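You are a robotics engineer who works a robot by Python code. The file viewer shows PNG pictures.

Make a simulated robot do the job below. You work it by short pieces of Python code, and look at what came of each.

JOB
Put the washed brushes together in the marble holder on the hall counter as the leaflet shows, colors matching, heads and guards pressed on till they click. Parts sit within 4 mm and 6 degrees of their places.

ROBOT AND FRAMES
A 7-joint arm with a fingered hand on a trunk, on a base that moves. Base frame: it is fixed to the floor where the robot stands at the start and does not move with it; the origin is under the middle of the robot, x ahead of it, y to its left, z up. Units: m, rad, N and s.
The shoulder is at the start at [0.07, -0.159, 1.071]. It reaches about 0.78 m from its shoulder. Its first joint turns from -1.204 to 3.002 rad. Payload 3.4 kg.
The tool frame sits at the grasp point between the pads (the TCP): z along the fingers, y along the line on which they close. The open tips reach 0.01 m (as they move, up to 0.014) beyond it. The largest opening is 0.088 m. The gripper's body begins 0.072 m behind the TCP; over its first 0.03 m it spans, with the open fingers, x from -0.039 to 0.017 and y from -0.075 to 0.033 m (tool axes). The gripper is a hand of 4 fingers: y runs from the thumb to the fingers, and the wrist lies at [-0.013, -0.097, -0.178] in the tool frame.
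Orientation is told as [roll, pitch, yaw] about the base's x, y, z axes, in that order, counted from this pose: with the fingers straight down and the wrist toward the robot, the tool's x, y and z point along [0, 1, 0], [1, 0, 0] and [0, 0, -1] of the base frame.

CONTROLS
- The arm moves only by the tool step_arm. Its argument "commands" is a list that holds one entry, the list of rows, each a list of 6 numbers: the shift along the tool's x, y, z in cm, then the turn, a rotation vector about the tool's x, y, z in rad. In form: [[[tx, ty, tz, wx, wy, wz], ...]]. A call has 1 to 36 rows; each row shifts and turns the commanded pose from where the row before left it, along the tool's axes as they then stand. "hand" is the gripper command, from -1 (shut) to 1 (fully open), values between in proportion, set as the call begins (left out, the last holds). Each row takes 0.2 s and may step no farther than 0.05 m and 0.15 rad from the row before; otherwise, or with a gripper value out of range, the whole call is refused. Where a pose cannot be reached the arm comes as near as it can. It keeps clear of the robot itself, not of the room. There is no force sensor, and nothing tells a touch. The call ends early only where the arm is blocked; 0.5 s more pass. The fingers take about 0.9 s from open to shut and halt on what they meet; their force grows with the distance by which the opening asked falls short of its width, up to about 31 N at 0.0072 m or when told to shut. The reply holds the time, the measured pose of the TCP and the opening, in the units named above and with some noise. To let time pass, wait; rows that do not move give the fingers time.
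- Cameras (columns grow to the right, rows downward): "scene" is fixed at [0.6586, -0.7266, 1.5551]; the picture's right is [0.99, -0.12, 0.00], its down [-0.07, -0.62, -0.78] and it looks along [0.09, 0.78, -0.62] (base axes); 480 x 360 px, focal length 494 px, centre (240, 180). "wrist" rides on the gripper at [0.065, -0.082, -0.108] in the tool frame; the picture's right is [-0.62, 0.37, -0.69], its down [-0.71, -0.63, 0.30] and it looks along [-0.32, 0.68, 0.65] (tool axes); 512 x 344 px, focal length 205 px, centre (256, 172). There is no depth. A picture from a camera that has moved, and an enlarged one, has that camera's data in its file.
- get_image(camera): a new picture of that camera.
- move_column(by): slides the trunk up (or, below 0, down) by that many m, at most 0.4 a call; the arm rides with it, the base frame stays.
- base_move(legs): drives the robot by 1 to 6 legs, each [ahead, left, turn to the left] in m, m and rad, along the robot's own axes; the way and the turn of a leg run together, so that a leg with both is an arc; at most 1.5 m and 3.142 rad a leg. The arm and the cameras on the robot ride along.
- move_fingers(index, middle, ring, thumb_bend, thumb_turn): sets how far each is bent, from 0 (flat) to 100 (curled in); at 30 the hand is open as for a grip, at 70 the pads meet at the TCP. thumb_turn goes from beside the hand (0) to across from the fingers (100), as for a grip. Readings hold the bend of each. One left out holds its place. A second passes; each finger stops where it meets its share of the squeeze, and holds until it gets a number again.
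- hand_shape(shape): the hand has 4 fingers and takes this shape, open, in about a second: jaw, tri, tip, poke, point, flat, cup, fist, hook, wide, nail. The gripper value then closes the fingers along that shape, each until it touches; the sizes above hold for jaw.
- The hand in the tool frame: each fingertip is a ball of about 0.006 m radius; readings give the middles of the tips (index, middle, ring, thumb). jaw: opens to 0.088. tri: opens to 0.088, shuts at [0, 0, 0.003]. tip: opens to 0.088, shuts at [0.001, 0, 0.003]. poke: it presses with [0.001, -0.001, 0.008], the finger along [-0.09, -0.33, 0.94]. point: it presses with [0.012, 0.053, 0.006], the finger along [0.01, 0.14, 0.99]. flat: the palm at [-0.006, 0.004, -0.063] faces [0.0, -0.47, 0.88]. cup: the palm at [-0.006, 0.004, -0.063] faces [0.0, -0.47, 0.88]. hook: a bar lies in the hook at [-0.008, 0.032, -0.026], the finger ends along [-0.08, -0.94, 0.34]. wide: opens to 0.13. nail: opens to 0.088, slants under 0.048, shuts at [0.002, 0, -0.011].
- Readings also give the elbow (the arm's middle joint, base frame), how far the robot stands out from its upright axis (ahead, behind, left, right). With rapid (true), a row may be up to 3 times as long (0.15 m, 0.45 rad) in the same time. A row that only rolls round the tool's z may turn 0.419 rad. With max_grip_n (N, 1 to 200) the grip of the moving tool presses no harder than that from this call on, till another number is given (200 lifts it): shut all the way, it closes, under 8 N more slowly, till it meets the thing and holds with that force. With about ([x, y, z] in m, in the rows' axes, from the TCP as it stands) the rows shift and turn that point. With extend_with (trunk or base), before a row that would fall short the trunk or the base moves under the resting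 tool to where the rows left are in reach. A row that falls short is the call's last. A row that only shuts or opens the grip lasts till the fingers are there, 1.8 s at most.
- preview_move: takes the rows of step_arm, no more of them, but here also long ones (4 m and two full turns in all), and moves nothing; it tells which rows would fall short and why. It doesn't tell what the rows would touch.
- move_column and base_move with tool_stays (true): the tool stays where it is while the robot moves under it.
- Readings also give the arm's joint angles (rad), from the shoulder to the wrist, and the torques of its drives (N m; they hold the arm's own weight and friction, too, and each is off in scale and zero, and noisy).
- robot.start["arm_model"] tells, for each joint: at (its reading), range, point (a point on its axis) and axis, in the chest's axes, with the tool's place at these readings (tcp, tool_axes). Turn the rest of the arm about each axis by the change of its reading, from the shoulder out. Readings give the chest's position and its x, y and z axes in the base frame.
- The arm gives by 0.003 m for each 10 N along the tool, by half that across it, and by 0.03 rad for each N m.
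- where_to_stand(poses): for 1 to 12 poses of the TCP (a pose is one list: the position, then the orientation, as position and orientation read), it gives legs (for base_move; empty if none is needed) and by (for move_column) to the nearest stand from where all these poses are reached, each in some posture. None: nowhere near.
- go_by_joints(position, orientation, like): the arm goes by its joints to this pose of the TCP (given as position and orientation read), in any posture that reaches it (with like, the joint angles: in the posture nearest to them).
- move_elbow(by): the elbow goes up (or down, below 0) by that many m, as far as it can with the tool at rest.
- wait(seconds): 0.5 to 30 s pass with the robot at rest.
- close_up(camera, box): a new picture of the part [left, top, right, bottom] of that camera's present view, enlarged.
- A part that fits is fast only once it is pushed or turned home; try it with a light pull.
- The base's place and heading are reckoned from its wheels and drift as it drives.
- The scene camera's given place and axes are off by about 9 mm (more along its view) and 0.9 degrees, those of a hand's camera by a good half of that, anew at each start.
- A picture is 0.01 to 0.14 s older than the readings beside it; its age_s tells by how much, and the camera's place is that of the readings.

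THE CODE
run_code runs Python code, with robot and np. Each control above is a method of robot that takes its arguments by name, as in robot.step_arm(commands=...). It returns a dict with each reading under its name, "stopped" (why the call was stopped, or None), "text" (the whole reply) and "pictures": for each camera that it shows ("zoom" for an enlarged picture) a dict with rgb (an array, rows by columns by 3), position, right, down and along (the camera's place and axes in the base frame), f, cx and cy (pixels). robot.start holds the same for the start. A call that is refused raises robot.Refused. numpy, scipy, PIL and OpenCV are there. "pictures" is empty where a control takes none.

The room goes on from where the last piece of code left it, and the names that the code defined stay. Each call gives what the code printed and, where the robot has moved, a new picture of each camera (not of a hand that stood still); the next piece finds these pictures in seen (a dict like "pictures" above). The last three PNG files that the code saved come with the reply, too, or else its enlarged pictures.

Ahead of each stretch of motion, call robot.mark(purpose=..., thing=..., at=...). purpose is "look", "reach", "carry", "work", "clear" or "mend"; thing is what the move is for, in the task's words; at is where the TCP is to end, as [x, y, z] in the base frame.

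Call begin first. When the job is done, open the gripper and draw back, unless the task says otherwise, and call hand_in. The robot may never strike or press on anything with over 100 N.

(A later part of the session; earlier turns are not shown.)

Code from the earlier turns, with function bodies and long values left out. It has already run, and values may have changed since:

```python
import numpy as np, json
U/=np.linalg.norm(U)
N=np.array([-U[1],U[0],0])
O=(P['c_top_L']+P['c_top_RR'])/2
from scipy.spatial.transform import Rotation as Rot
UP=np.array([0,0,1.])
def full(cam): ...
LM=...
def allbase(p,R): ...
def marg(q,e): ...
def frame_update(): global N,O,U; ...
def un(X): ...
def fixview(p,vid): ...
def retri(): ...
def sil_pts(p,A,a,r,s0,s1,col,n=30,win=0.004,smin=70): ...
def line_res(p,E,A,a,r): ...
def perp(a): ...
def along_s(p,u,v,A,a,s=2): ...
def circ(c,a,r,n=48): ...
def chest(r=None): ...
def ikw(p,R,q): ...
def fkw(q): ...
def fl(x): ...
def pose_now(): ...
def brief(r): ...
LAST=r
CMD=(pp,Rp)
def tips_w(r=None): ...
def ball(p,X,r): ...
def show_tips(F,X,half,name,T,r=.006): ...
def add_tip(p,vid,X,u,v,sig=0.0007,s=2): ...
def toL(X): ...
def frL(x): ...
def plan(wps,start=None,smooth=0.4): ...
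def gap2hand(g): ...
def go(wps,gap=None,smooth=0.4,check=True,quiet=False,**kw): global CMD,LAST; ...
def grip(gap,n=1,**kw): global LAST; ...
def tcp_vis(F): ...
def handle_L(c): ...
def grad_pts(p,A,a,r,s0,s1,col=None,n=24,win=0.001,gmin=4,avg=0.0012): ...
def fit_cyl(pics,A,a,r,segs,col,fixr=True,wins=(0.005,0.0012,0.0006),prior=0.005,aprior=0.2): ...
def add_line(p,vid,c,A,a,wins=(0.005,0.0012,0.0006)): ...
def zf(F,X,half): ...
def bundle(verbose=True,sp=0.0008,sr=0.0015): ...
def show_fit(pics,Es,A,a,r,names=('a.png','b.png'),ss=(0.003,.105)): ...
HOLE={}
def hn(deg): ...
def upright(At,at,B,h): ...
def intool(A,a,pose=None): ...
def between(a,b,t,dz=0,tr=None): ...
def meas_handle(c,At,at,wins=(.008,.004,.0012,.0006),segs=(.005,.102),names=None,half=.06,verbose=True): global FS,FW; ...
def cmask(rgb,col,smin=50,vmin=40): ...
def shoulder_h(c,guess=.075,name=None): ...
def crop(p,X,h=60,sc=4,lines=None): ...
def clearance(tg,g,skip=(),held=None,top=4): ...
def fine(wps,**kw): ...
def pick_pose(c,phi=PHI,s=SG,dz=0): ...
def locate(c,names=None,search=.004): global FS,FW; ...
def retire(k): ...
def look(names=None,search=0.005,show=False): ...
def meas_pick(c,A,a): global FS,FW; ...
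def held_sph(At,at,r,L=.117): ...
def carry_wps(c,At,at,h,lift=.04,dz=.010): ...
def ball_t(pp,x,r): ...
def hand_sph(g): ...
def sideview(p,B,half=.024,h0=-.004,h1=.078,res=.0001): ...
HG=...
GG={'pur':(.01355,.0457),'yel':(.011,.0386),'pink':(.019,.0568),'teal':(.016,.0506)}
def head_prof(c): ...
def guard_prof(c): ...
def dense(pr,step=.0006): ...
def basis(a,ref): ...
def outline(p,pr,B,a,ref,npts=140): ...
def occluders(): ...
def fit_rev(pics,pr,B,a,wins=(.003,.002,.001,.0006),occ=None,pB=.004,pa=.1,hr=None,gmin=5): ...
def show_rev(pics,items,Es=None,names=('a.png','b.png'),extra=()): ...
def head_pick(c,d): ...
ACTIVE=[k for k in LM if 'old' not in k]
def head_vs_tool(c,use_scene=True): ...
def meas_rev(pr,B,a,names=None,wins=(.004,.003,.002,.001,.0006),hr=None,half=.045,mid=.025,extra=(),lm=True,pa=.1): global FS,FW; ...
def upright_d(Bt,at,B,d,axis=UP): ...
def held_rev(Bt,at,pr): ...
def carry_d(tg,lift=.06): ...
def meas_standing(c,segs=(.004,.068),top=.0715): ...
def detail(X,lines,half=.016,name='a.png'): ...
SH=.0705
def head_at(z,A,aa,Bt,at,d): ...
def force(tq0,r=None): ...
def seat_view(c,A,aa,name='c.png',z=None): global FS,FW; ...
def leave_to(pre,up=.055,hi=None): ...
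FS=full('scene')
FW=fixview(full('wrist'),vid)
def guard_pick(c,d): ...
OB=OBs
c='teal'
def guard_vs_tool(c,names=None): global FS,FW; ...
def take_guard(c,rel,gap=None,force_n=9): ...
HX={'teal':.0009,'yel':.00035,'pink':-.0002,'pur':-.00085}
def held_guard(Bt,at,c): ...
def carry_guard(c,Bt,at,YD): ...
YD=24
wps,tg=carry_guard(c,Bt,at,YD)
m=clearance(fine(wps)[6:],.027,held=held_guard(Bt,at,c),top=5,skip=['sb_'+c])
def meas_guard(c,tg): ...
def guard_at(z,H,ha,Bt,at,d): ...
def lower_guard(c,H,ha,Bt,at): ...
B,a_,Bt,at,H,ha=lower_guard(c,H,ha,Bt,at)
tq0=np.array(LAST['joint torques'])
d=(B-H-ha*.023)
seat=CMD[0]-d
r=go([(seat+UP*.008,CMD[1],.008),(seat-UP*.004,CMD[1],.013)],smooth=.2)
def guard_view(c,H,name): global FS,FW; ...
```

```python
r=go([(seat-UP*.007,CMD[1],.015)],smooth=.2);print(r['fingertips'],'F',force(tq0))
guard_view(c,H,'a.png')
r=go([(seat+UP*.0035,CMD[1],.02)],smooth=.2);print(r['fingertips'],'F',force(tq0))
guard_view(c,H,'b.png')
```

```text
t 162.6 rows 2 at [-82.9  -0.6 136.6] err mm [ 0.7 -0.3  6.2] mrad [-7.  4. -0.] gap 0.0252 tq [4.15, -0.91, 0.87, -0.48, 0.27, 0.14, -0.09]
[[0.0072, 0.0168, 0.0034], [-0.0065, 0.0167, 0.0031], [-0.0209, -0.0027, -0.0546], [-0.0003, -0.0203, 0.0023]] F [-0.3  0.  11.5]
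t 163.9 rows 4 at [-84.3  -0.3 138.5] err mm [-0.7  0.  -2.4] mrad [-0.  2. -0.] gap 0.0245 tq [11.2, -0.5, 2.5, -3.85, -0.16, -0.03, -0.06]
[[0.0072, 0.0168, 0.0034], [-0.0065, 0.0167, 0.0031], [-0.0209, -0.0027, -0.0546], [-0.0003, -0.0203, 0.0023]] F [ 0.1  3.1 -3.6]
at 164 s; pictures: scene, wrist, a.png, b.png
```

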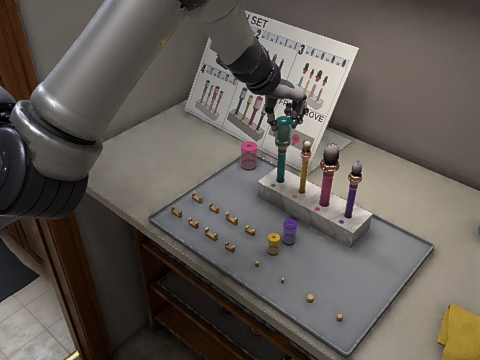

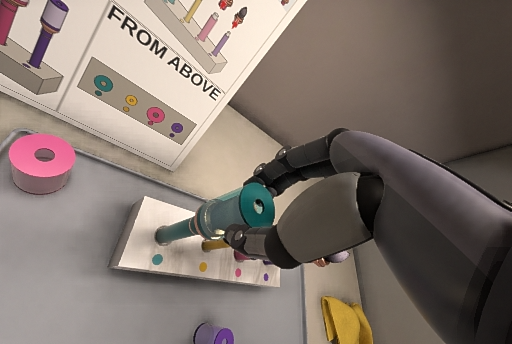

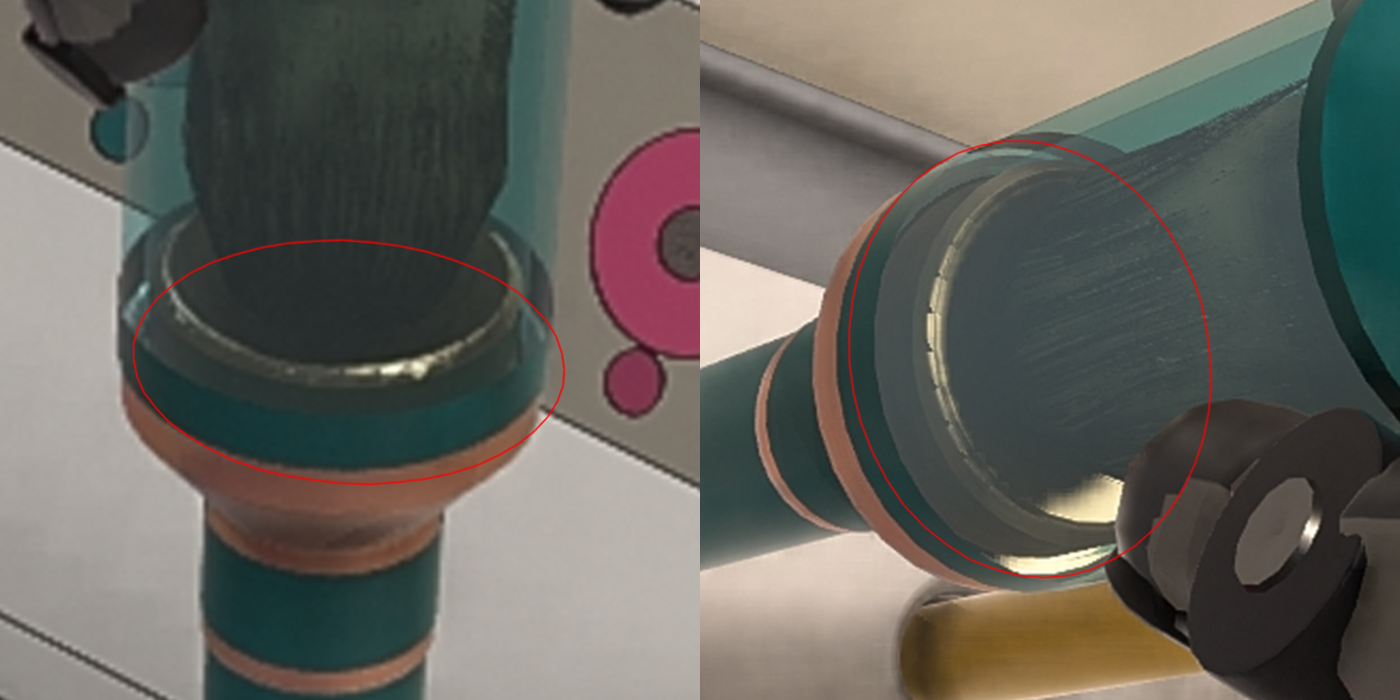

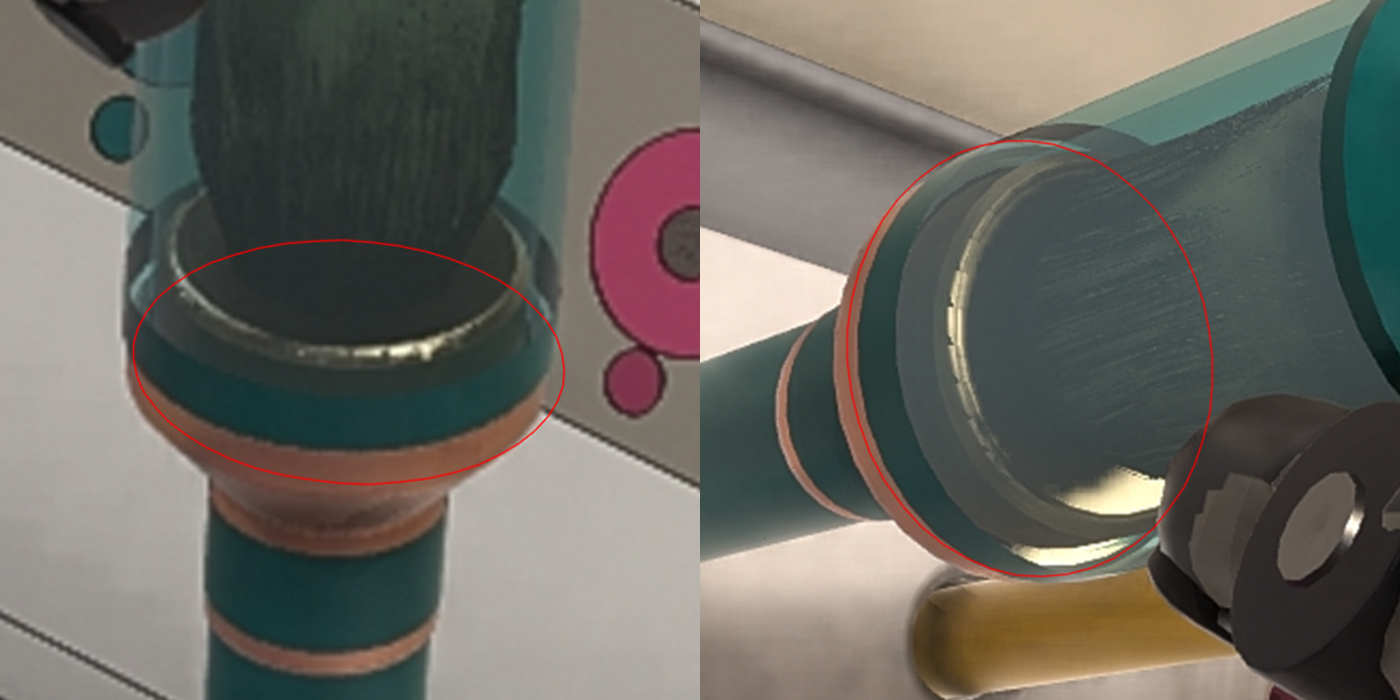

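```python
r=go([(seat-UP*.0005,CMD[1],.02)],smooth=.2)
FT=SH+.0258
OB['sb_teal']=(*HOLE['teal'][:2],GG['teal'][0],FT+GG['teal'][1])
def to_guard(c,d,gap,prev):
    pk=guard_pick(c,d);pre=(pk[0]+UP*.028,pk[1]);u=(CMD[0]+UP*.032,CMD[1])
    m=between(u,pre,.6);l=toL(m[0]);m=(frL([l[0],min(l[1],-.065),toL(u[0])[2]-.012]),m[1]);m2=between(u,pre,.97);m2=(m2[0]*[1,1,0]+UP*(pre[0][2]+.04),m2[1])
    wps=[(*u,.09),(*m,.17),(*m2,.17),(*pre,.08)]
    mm=clearance(fine(wps),gap,top=5,skip=['st_'+prev,'sb_'+prev]);clearance(fine(wps)[6:],gap,top=3);return wps,pk,mm
c='pur';wps,pk,mm=to_guard(c,35,.043,'teal');assert mm>.004
robot.mark(purpose='clear',thing='teal guard',at=fl(wps[0][0]))
r=grip(.043)
robot.mark(purpose='reach',thing='purple guard',at=fl(pk[0]))
r=go(wps);print(r['joint angles'])
rel=guard_vs_tool(c);clearance([pk],.038,skip=['g_pur'])
```

```text
t 164.8 rows 2 at [-85.   -0.7 136.6] err mm [-1.4 -0.3 -0.3] mrad [-0.  3.  1.] gap 0.0245 tq [9.64, -1.06, 1.96, -2.79, -0.13, 0.09, 0.05]
clear: g_pur 16(row 38,s2), g_yel 22(row 38,s2), sb_pink 23(row 21,s15), sb_yel 25(row 15,s0), st_pink 26(row 25,s15) of 39
clear: sb_teal 6(row 0,s0), g_pur 16(row 32,s2), g_yel 22(row 32,s2) of 33
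t 166.3 gap 0.0423 bend [50.0, 50.0, 95.0, 51.0, 100.0] tips [[0.0065, 0.0281, 0.0039], [-0.0071, 0.0271, 0.0032], [-0.0216, -0.0062, -0.0471], [-0.0008, -0.0277, 0.0035]] None
t 169.3 rows 13 at [ 18.2 -98.2  23.3] err mm [ 2.6  0.9 -1.5] mrad [-1.  4.  1.] gap 0.0423 tq [8.58, -2.19, 2.63, -2.09, -0.25, -0.29, 0.05]
[2.358, 0.513, 0.091, 2.108, -2.309, -0.703, 2.395]
w38 dot_teal off mm [1.35 0.5 ] r 5.50 in 1.00
w38 dot_yel off mm [1.47 0.34] r 5.47 in 1.00
w38 dot_pink off mm [1.61 0.19] r 5.49 in 1.00
w38 dot_pur not found None
w38 g_pur off mm [1.36 0.01] r 13.53 in 0.93
w38 g_yel not found 0.42
guard top from tool: vis [  0.   -0.2 -20.5] read [ -2.6  -0.8 -19.5] cmd [ -0.   0. -21.]
clear: g_yel 7(row 0,s3), holder 24(row 0,s14), tray 30(row 0,s0), st_pink 36(row 0,s15) of 1
at 169 s; pictures: scene, wrist, a.png, b.png
```

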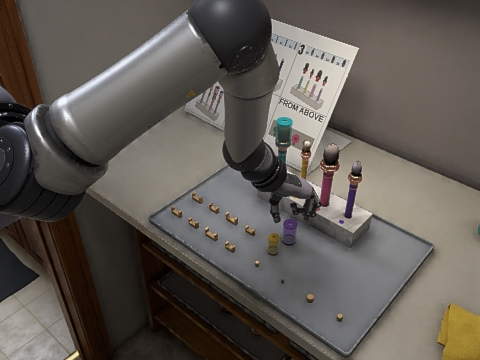

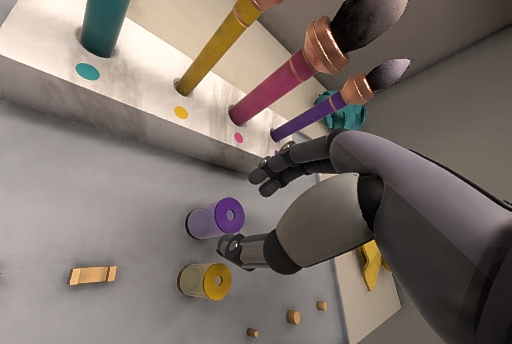

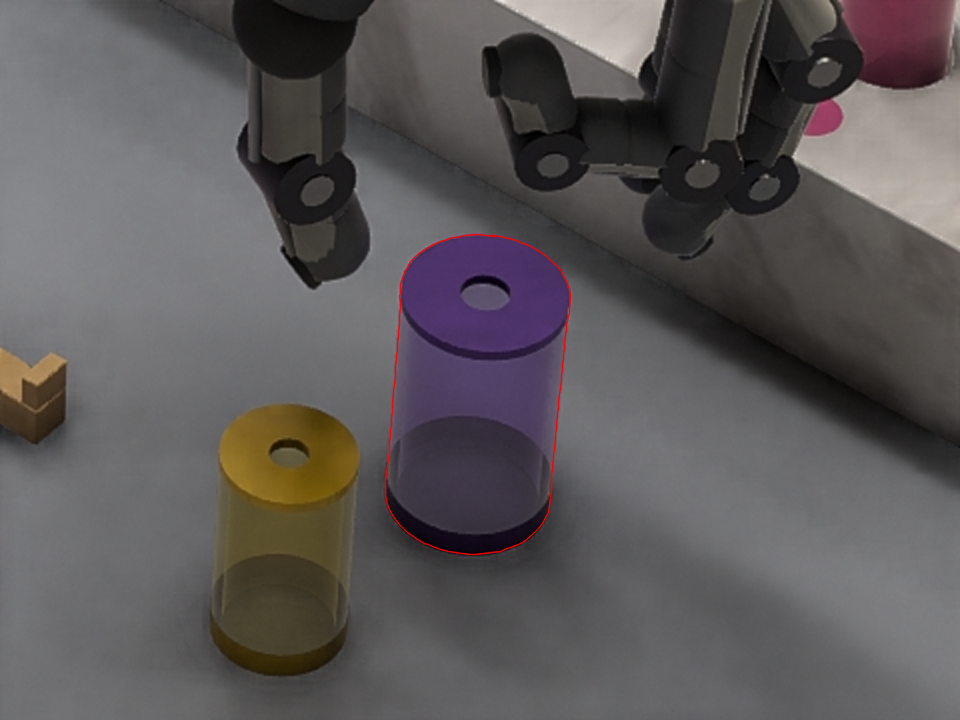

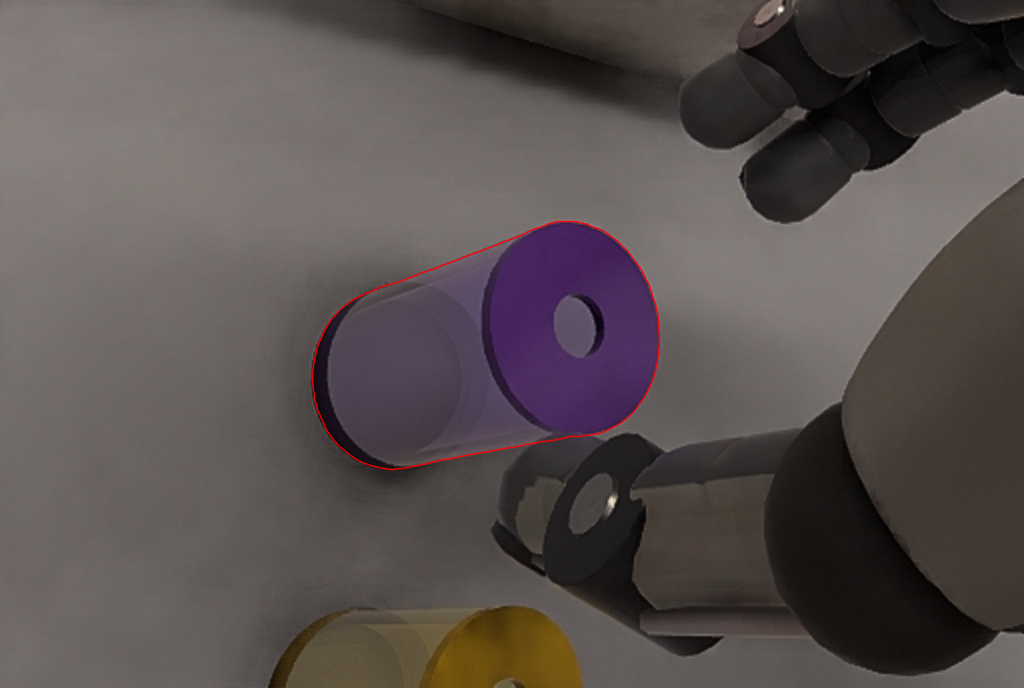

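```python
B,a_,Bt,at,pics=take_guard(c,rel,gap=.038,force_n=9)
```

```text
t 170.9 rows 6 at [ 14.7 -98.5  -3.3] err mm [-0.3  0.7 -1. ] mrad [-1.  3.  1.] gap 0.0386 tq [9.07, -1.99, 3.03, -1.95, -0.26, -0.32, 0.04]
t 172.3 gap 0.024 bend [64.0, 61.0, 95.0, 57.0, 100.0] tips [[0.0065, 0.013, 0.0027], [-0.0073, 0.0171, 0.0029], [-0.0203, -0.0062, -0.0461], [0.0008, -0.0199, 0.0015]] None
w39 dot_teal off mm [-0.71 -1.49] r 5.43 in 1.00
w39 dot_yel off mm [-1.  -1.2] r 5.41 in 1.00
w39 dot_pink off mm [-1.25 -0.92] r 5.42 in 1.00
w39 dot_pur not found 0.49
w39 g_yel not found 0.39
base [  14.51 -101.11  -41.96] lean [0.03 0.14] [(74, 99), (86, 94)] in tool [-0.79 -1.82 39.69] [ 0.001  0.002 -1.   ]
at 172 s; pictures: scene, wrist, a.png, b.png
```

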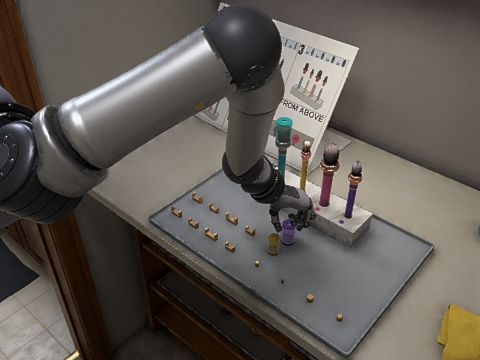

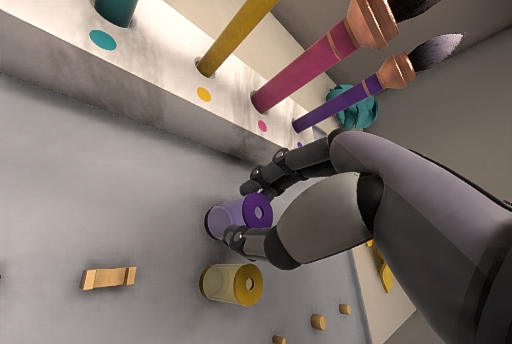

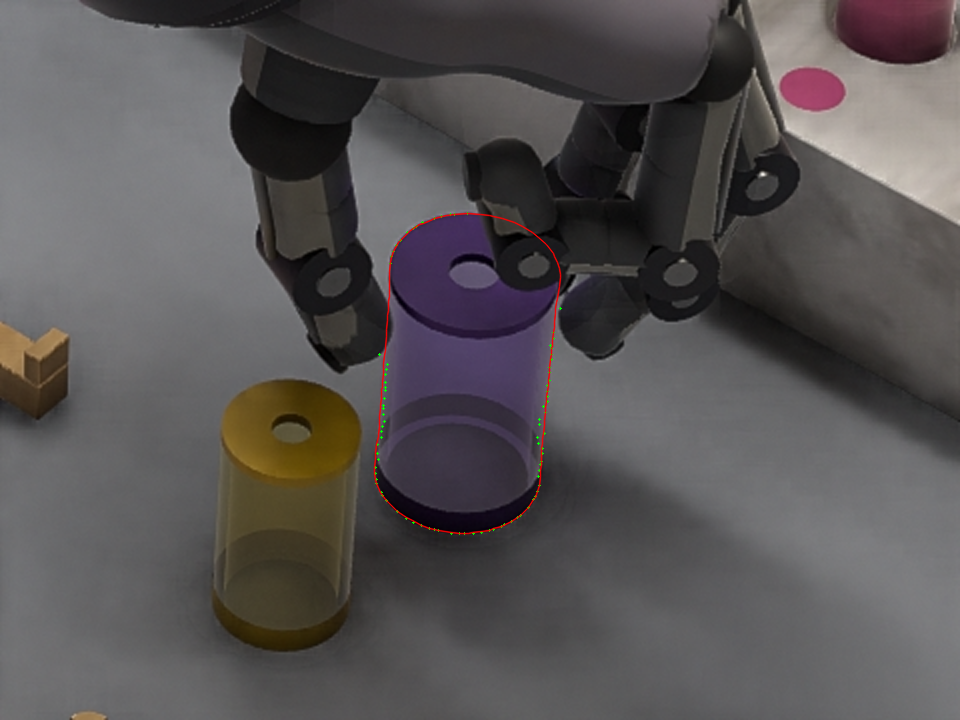

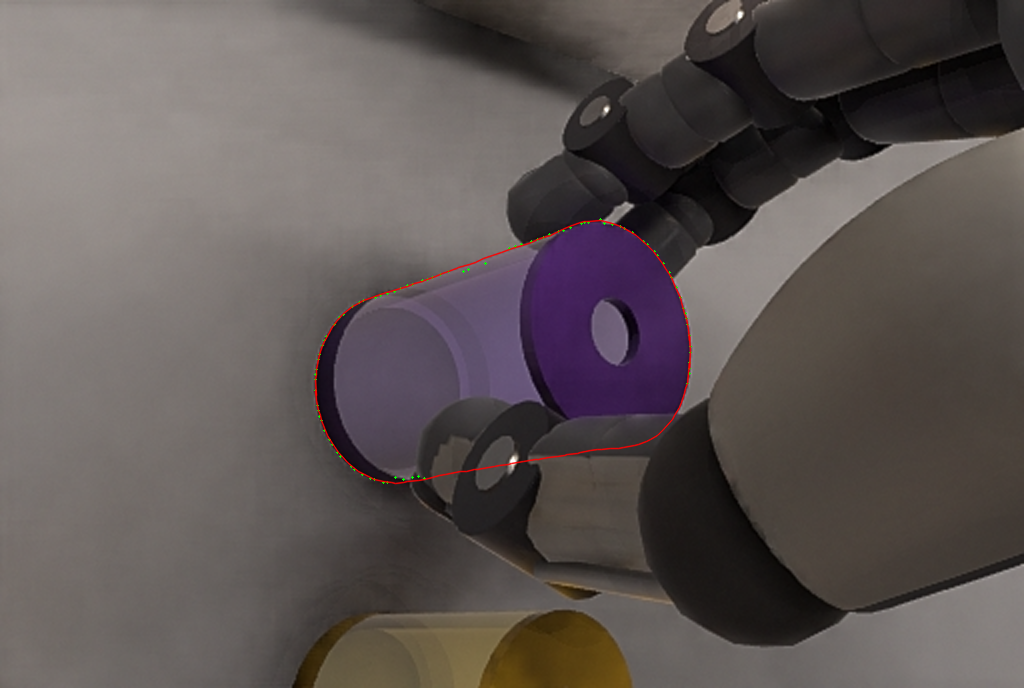

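```python
r=robot.step_arm(commands=[[[0.]*6]*2]);LAST=r;print(r['t'],r['finger_gap'],r['bend'],r['fingertips'])
B,a_,Bt,at,pics=meas_rev(guard_prof(c),B,a_,wins=(.003,.002,.001,.0006),names=['dot_teal','dot_yel','dot_pink'])
```

```text
173.3 0.0195 [64.0, 62.0, 100.0, 59.0, 100.0] [[0.0073, 0.0115, 0.0031], [-0.0074, 0.0156, 0.0037], [-0.0202, -0.0046, -0.053], [-0.0002, -0.0185, 0.0022]]
w40 dot_teal off mm [-0.68 -1.43] r 5.44 in 1.00
w40 dot_yel off mm [-0.93 -1.16] r 5.41 in 1.00
w40 dot_pink off mm [-1.14 -0.91] r 5.43 in 1.00
base [  15.02 -100.53  -41.95] lean [ 0.23 -0.13] [(63, 89), (82, 98)] in tool [-0.9  -1.04 39.69] [-0.005  0.    -1.   ]
at 173 s; pictures: scene, wrist, a.png, b.png
```

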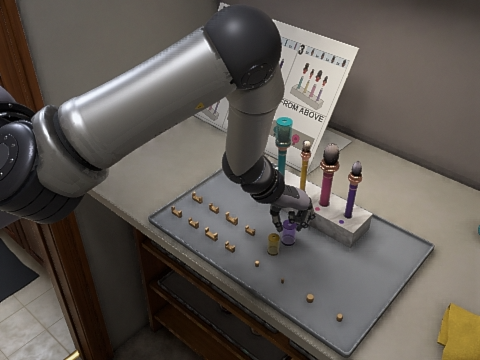

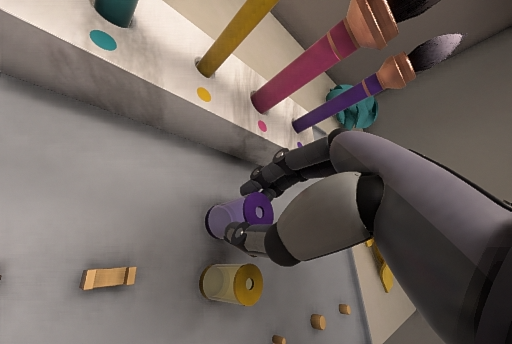

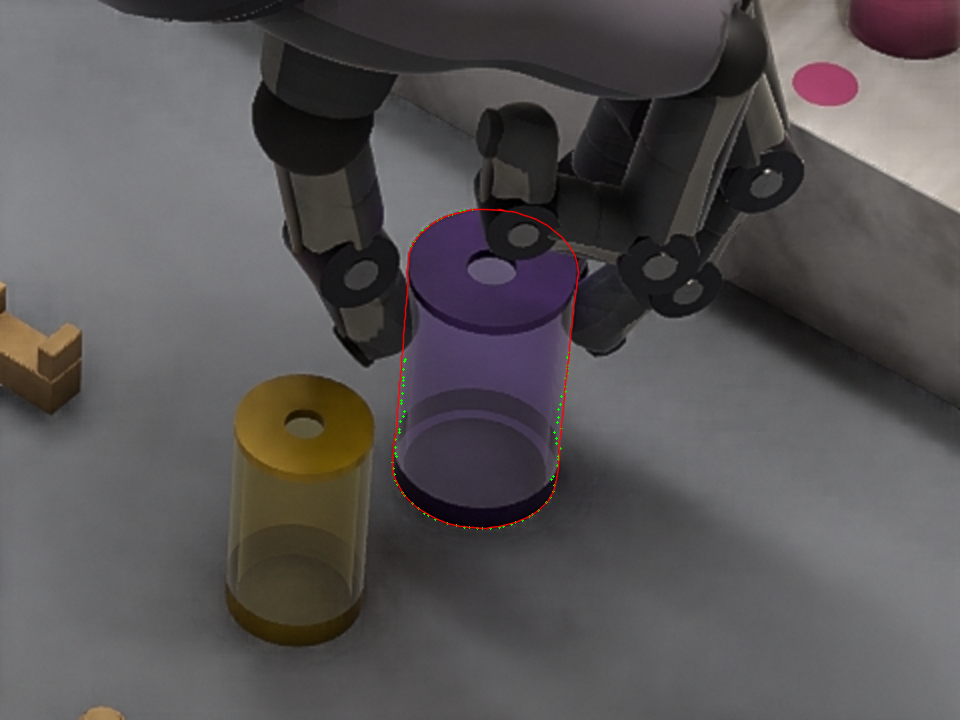

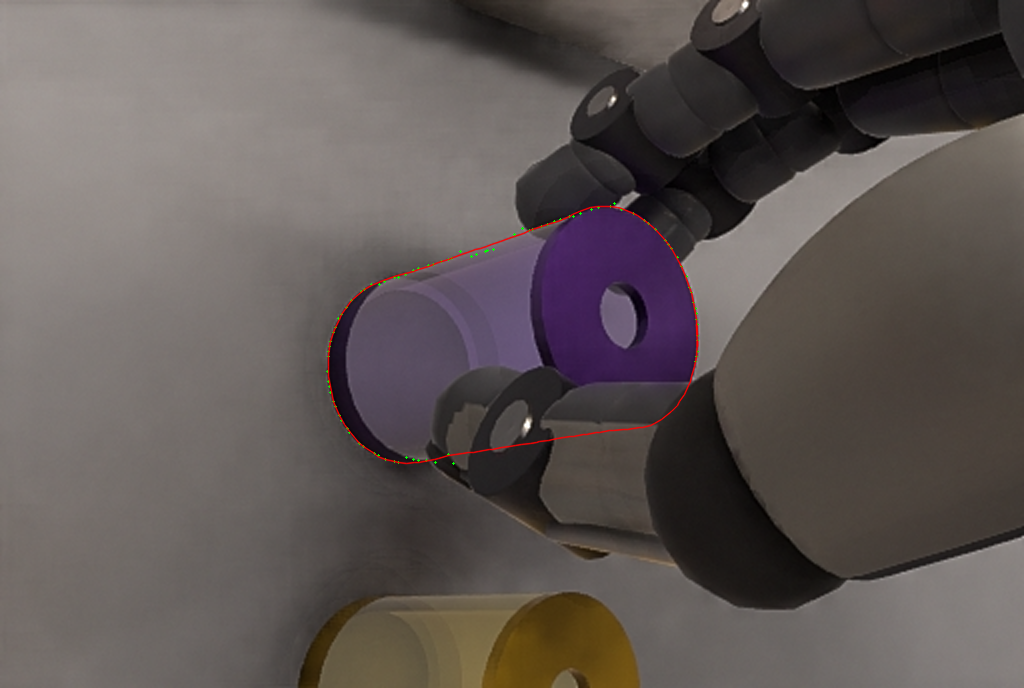

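```python
YD=22;wps,tg=carry_guard(c,Bt,at,YD)
m=clearance(fine(wps)[6:],.023,held=held_guard(Bt,at,c),top=5,skip=['sb_'+c]);assert m>.004
robot.mark(purpose='carry',thing='purple guard',at=fl(tg[0]-UP*.046))
r=go(wps);print(r['fingertips'],r['joint angles'])
B,a_,Bt,at,H,ha=meas_guard(c,tg)
```

```text
clear: g_yel 17(row 0,s21), sb_pink 22(row 10,s15), tray 27(row 0,s21), st_pink 30(row 6,s15), st_pur 36(row 29,s21) of 30
t 176.1 rows 12 at [ 82.8   1.3 180.2] err mm [-0.3 -0.1 -0.2] mrad [1. 3. 1.] gap 0.0189 tq [9.13, -4.96, 3.05, -3.77, -0.21, 0.37, 0.03]
[[0.0079, 0.0116, 0.0021], [-0.0074, 0.0156, 0.0037], [-0.0213, -0.0041, -0.0554], [-0.0002, -0.0185, 0.0022]] [2.606, 0.579, 0.077, 1.641, -1.257, -0.517, 0.955]
w41 dot_yel off mm [-0.24  0.49] r 5.47 in 1.00
w41 dot_pink off mm [-0.3   0.52] r 5.47 in 0.94
w41 dot_pur off mm [-0.39  0.58] r 5.47 in 1.00
base [ 84.58  -0.52 142.15] lean [0.84 0.12] [(103, 114), (91, 95)] in tool [-1.94 -1.2  38.34] [-0.017  0.008 -1.   ]
head off nominal [ 0.16 -0.39  0.56] lean [ 0.16 -0.07] [(93, 103), (65, 87)] | guard base off seat axis [ 0.68 -0.09 42.79]
at 176 s; pictures: scene, wrist, a.png, b.png
```

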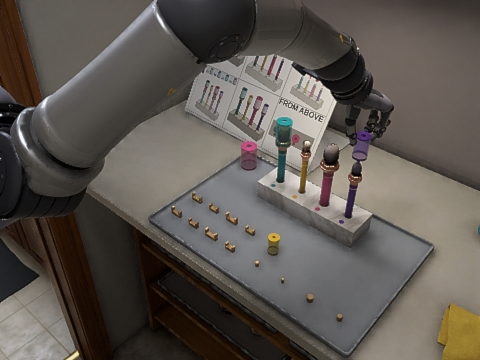

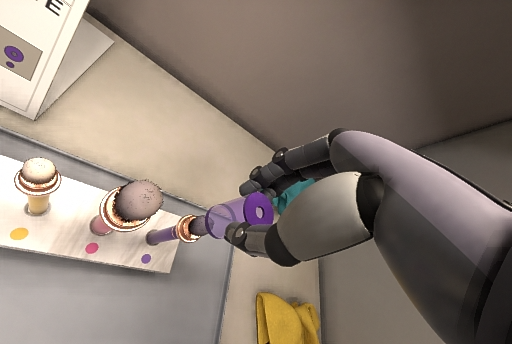

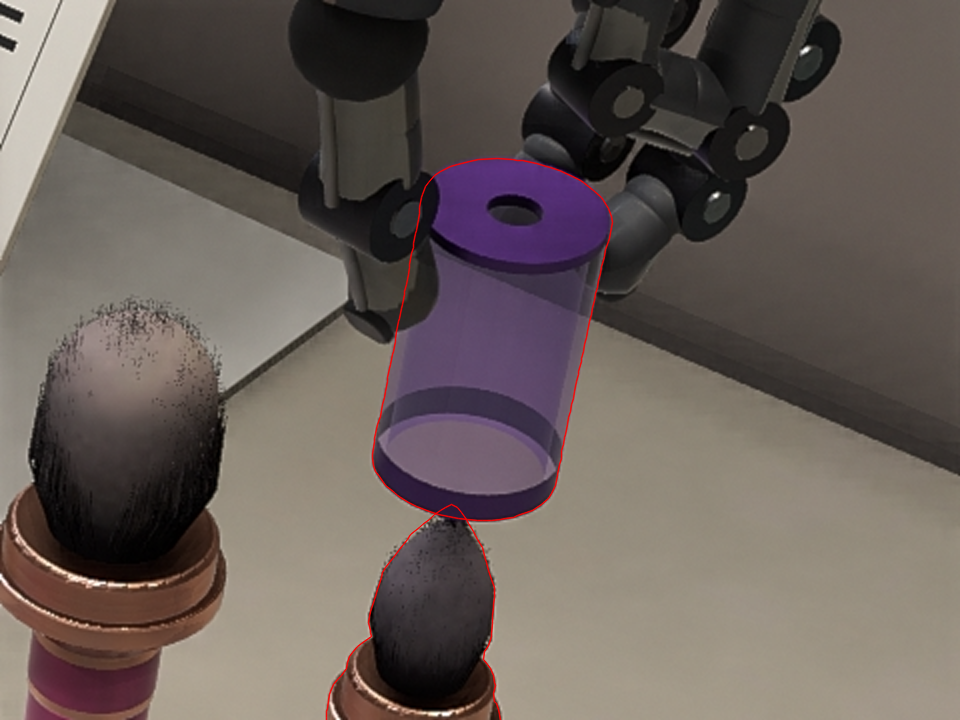

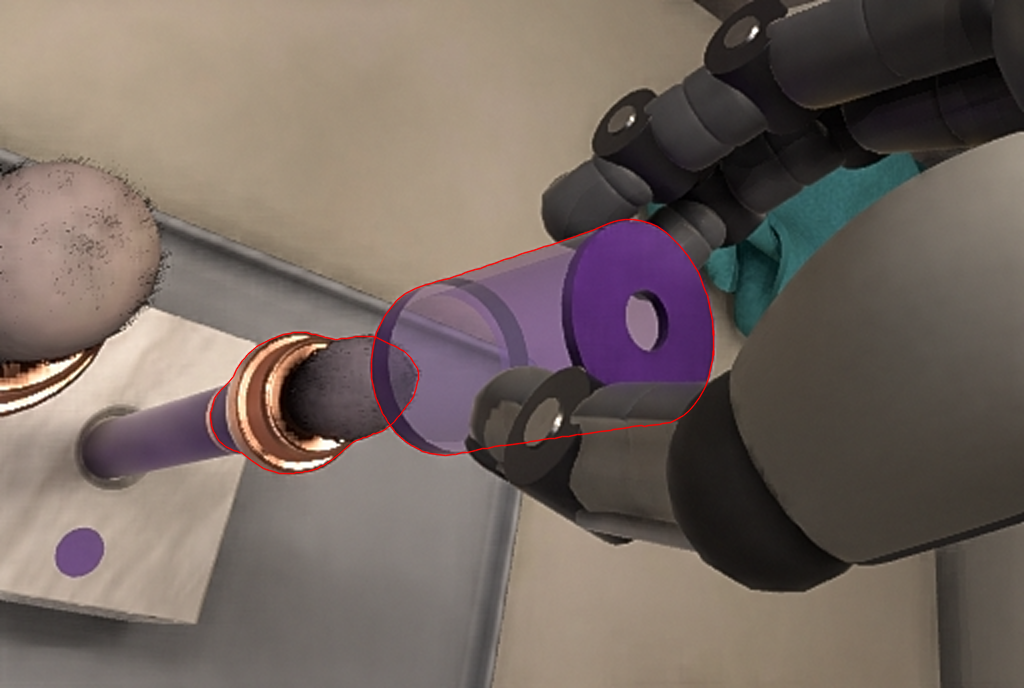

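```python
B,a_,Bt,at,H,ha=lower_guard(c,H,ha,Bt,at)
def press_guard(c,name):
    global tq0,seat
    tq0=np.array(LAST['joint torques']);d=(B-H-ha*.023);seat=CMD[0]-d
    if np.hypot(*d[:2])>.0015: print('off',d);return
    robot.mark(purpose='work',thing=name,at=fl(seat))
    r=go([(seat+UP*.008,CMD[1],.008),(seat-UP*.007,CMD[1],.013)],smooth=.2);print(r['fingertips'],'F',force(tq0))
    guard_view(c,H,'c.png')
press_guard(c,'purple guard')
```

```text
t 178.3 rows 9 at [ 82.8   3.6 144. ] err mm [1.  2.2 0.4] mrad [-2.  3. -1.] gap 0.0188 tq [9.56, -4.45, 2.69, -4.0, -0.2, 0.32, 0.03]
w42 dot_yel off mm [-0.07  0.56] r 5.47 in 0.72
w42 dot_pink off mm [-0.12  0.63] r 5.48 in 0.96
w42 dot_pur off mm [-0.13  0.65] r 5.48 in 1.00
base [ 85.79   0.93 104.56] lean [-1.38  0.25] [(102, 117), (89, 95)] in tool [-3.15  0.75 39.17] [ 0.006  0.003 -1.   ]
head [(38, 46), (29, 47)] [ 0.21 -0.47 72.34] guard base from flange top [1.84 1.44 9.22]
off [ 0.0023 -0.0004  0.0092]
at 178 s; pictures: scene, wrist, a.png, b.png
```

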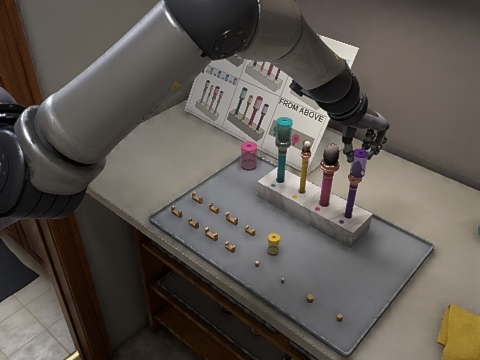

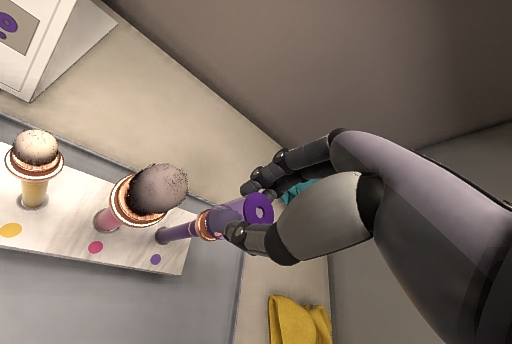

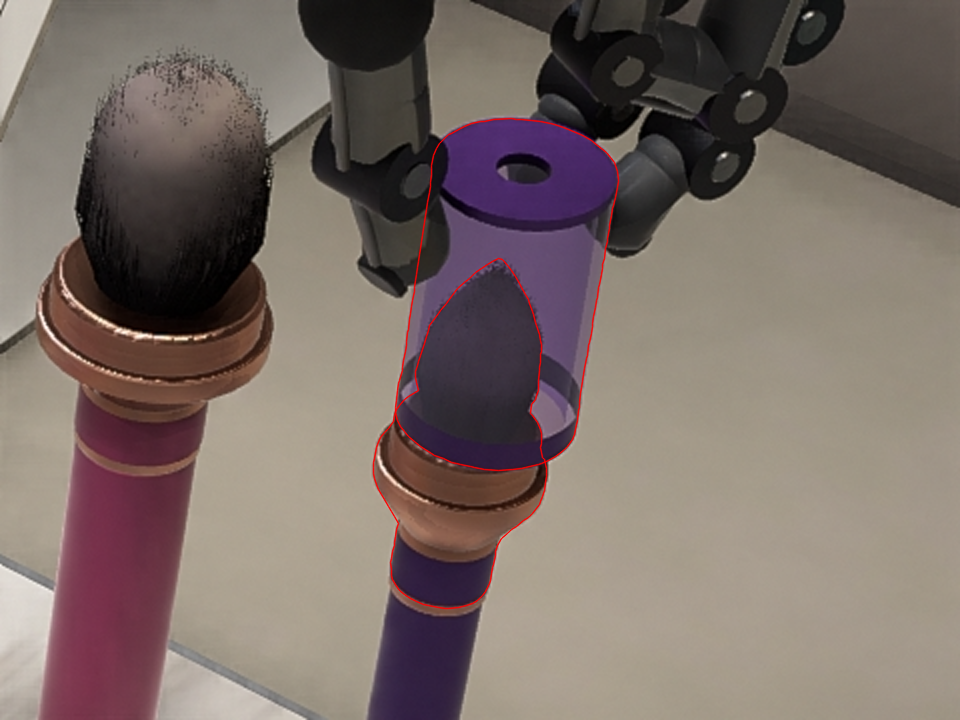

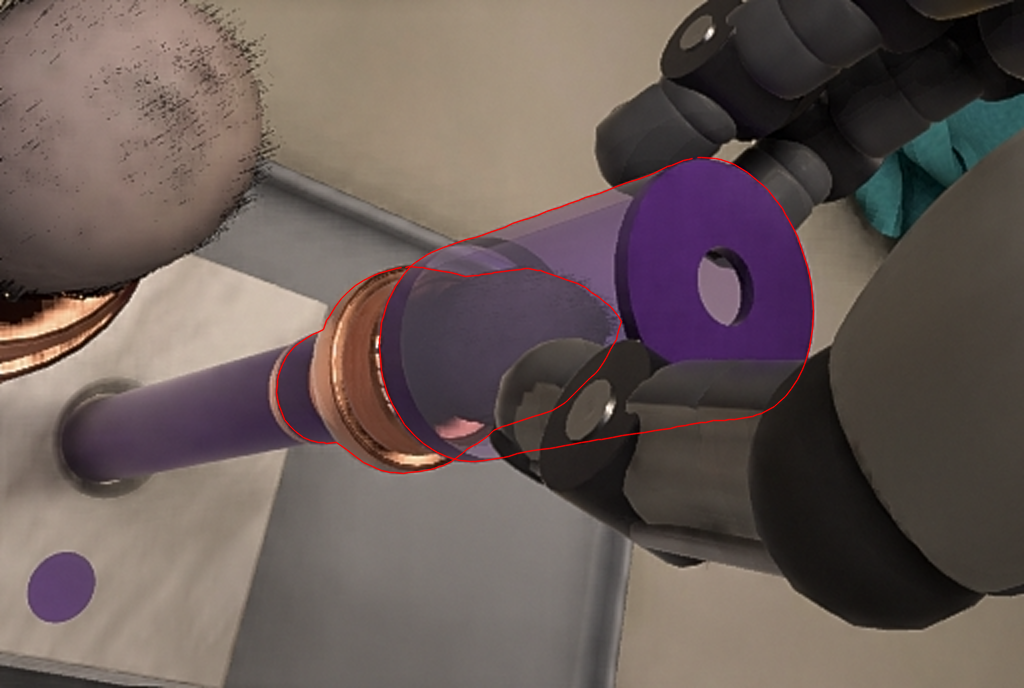

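```python
print(c,YD,B,a_,Bt,at,H,ha)
print(toL(B),toL(H),CMD)
```

```text
pur 22 [ 0.948  -0.0219  0.9911] [-0.0132  0.0205  0.9997] [-0.0032  0.0007  0.0392] [ 0.0065  0.003  -1.    ] [ 0.9457 -0.0215  0.9589] [ 0.0011 -0.0036  1.    ]
[0.0858 0.0009 0.1046] [ 0.0839 -0.0005  0.0723] (array([ 0.9456, -0.0187,  1.0302]), array([[-0.3609,  0.9325,  0.0137],
       [ 0.9324,  0.3611, -0.0134],
       [-0.0174,  0.0079, -0.9998]]))
at 178 s; pictures: none, as the robot has not moved
```

```python
print(OB); print({k:np.round(toL(LM[k])*1000,1) for k in LM}); print(ACTIVE)
```

```text
{'g_yel': (np.float64(0.010332966277795523), np.float64(-0.14281578055438773), 0.011, np.float64(-0.0032541030220819556)), 'g_pink': (-0.205, 0.036, 0.019, 0.0149), 'st_teal': (np.float64(-0.08452078753717161), np.float64(-0.0), 0.0155, 0.10149999999999999), 'st_pur': (np.float64(0.08451270499648693), np.float64(-0.0), 0.013, 0.10149999999999999), 'st_pink': (np.float64(0.028177057951073534), np.float64(-0.0), 0.0185, 0.10149999999999999), 'st_yel': (np.float64(-0.02816897541038876), np.float64(-0.0), 0.0105, 0.10149999999999999), 'sb_teal': (np.float64(-0.08362078753717161), np.float64(0.0), 0.016, 0.1469), 'sb_yel': (np.float64(-0.02816897541038876), np.float64(-0.0), 0.0075, 0.1275), 'sb_pink': (np.float64(0.028177057951073534), np.float64(-0.0), 0.0147, 0.1425), 'sb_pur': (np.float64(0.08451270499648693), np.float64(-0.0), 0.0094, 0.1335)}
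{'dot_teal': array([-84.2, -25.3,   0. ]), 'dot_yel': array([-28.1, -25.3,  -0. ]), 'dot_pink': array([ 28.1, -25.3,  -0. ]), 'dot_pur': array([ 84.2, -25.3,   0. ]), 'g_teal': array([164.6, -43.1,   8.8]), 'g_pur': array([ 15.6, -99. ,   3.9]), 'g_yel': array([  10.3, -142.4,   -3.1]), 'g_pink': array([-204.2,   36. ,   14.8]), 'g_pink_old8': array([-154.6,  -30.2,   14.8]), 'g_teal_old9': array([164.6, -43.1,   8.8]), 'g_pur_old10': array([ 15.6, -99. ,   3.9])}
['dot_teal', 'dot_yel', 'dot_pink', 'dot_pur', 'g_yel', 'g_pink']
at 178 s; pictures: none, as the robot has not moved
```

```python
t2=guard_at(.0325,H,ha,Bt,at,YD)
print(np.round((t2[0]-CMD[0])@np.c_[U,N,UP]*1000,2),np.round(np.degrees(Rot.from_matrix(t2[1]@CMD[1].T).as_rotvec()@np.c_[U,N,UP]),2), np.round((pose_now()[0]-CMD[0])@np.c_[U,N,UP]*1000,2))
robot.mark(purpose='carry',thing='purple guard',at=fl(t2[0]))
r=go([(*t2,.008,.1)],smooth=.2)
def remeas(t2):
    global H,ha
    B,a,Bt2,at2,pics=meas_rev(guard_prof(c),t2[0]+t2[1]@Bt,UP.copy(),mid=.01,half=.04,wins=(.002,.001,.0006))
    ph=[zf(F,H+UP*.015,.03) for F in(FS,FW)]
    H,ha,info,Es=fit_rev(ph,head_prof(c),H,ha,wins=(.0015,.001,.0006),pB=.0007,pa=.005,hr=(.002,.0232),occ=np.vstack([occluders(),[np.r_[B+a*s,GG[c][0]] for s in(.012,.02,.035)]]))
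    print('head',info,np.round((toL(H)-HOLE[c])*1000,2),'guard base from flange top',np.round((B-H-ha*.023)@np.c_[U,N,UP]*1000,2))
    show_rev(pics,[(guard_prof(c),B,a),(head_prof(c),H,ha)]);return B,a,Bt2,at2
B,a_,Bt,at=remeas(t2)
```

```text
[-0.89 -1.62  0.36] [0.25 1.38 0.01] [0.95 2.22 0.37]
t 179.5 rows 3 at [ 81.    1.1 144.5] err mm [0.1 1.4 0.5] mrad [2. 1. 2.] gap 0.0194 tq [9.96, -3.58, 3.2, -3.93, -0.08, 0.28, -0.03]
w43 dot_yel off mm [0.54 0.81] r 5.47 in 1.00
w43 dot_pink off mm [0.53 0.88] r 5.47 in 0.92
w43 dot_pur off mm [0.51 0.99] r 5.47 in 1.00
base [ 83.97  -1.   105.39] lean [1.07 0.46] [(91, 114), (81, 93)] in tool [-3.3   0.3  38.64] [-0.008  0.017 -1.   ]
head [(43, 47), (31, 45)] [ 0.11 -0.41 72.5 ] guard base from flange top [ 0.07 -0.36  9.89]
at 180 s; pictures: scene, wrist, a.png, b.png
```

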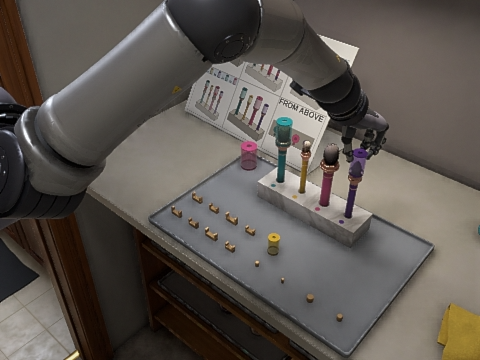

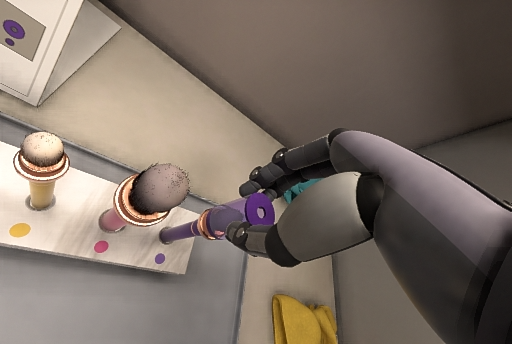

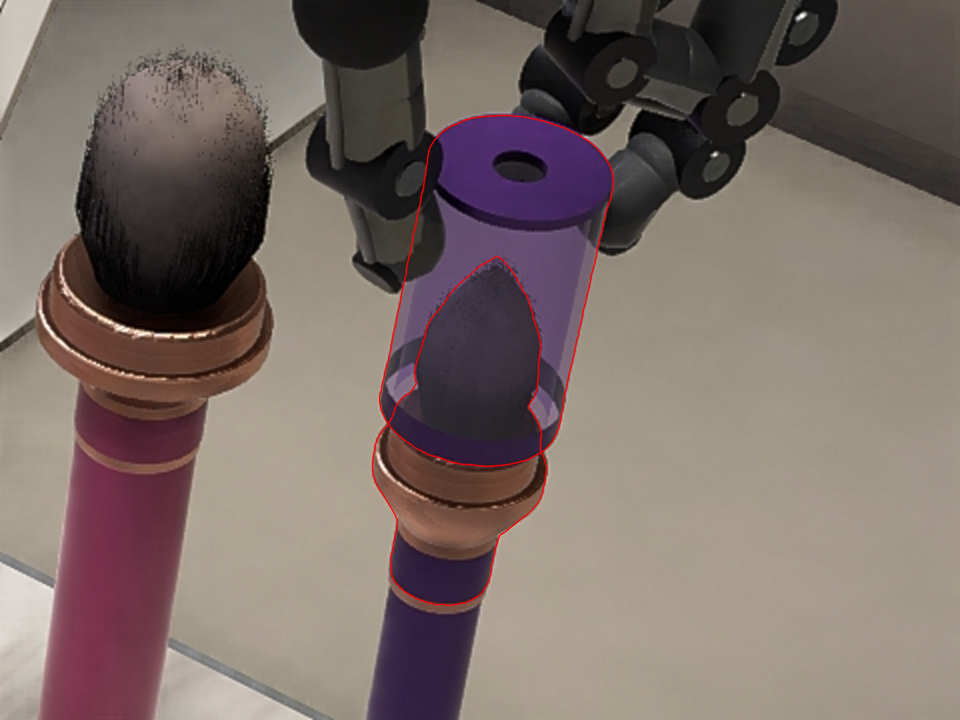

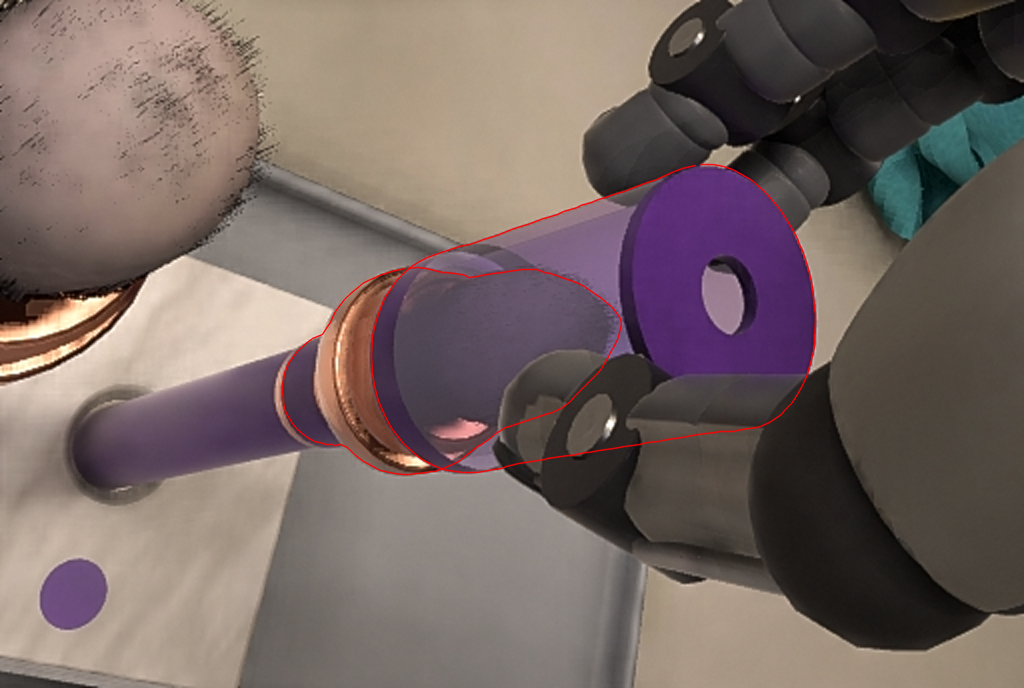

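```python
press_guard('pur','purple guard')
```

```text
t 181.4 rows 8 at [ 80.5   0.7 133.3] err mm [-0.4  0.6  6.1] mrad [-2.  2. -0.] gap 0.0199 tq [4.51, -2.58, 1.28, -1.5, 0.18, -0.25, -0.11]
[[0.008, 0.0106, 0.0034], [-0.0079, 0.015, 0.0021], [-0.0213, -0.0041, -0.0554], [-0.0001, -0.0182, 0.0023]] F [-0.9 -1.3 10.9]
at 181 s; pictures: scene, wrist, c.png
```

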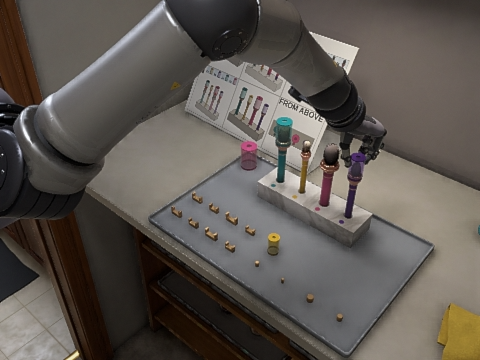

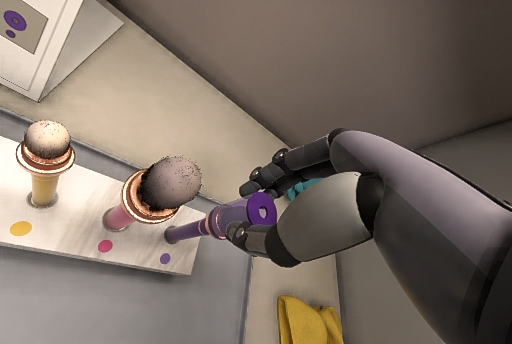

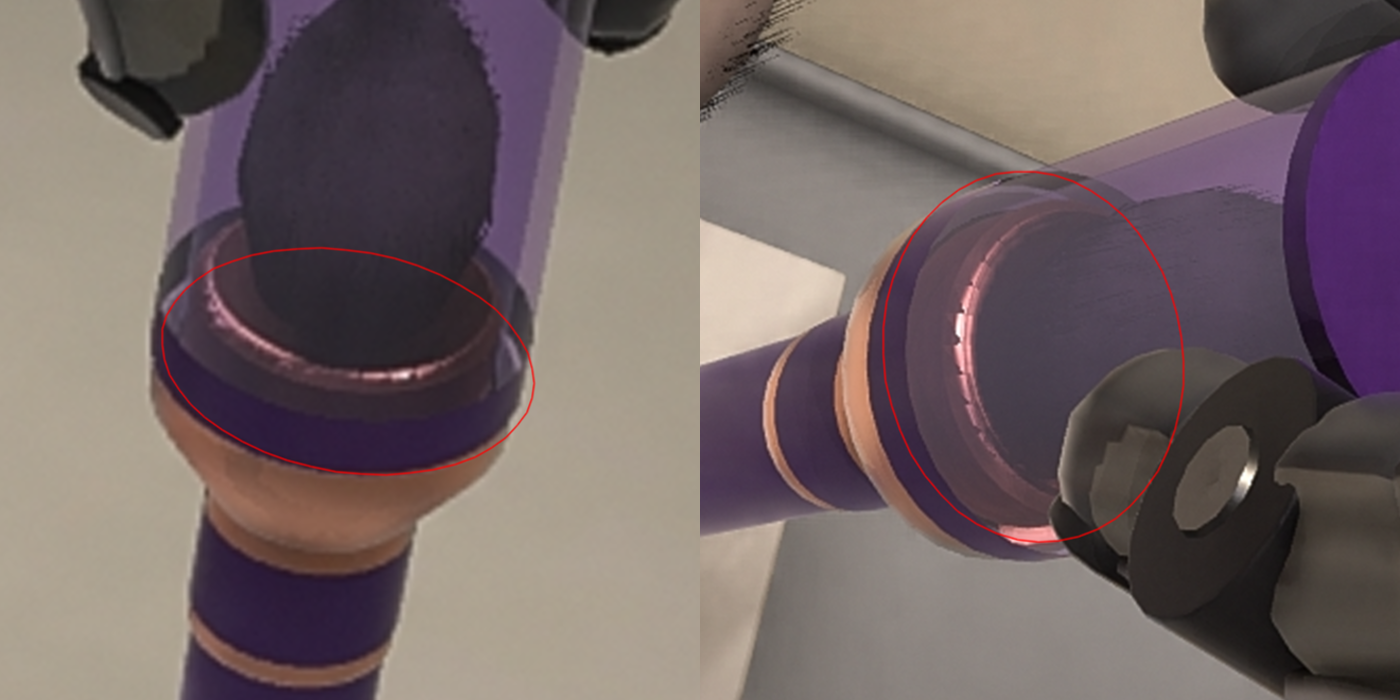

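```python
robot.mark(purpose='work',thing='purple guard',at=fl(seat+UP*.0035))
r=go([(seat+UP*.0035,CMD[1],.02)],smooth=.2);print('F',force(tq0));guard_view(c,H,'b.png')
```

```text
t 182.6 rows 4 at [ 81.6   0.5 137.5] err mm [ 0.7  0.4 -0.2] mrad [1. 1. 5.] gap 0.0201 tq [10.67, -3.7, 3.07, -3.97, -0.04, 0.21, -0.07]
F [ 0.1  1.5 -1.7]
at 183 s; pictures: scene, wrist, b.png
```

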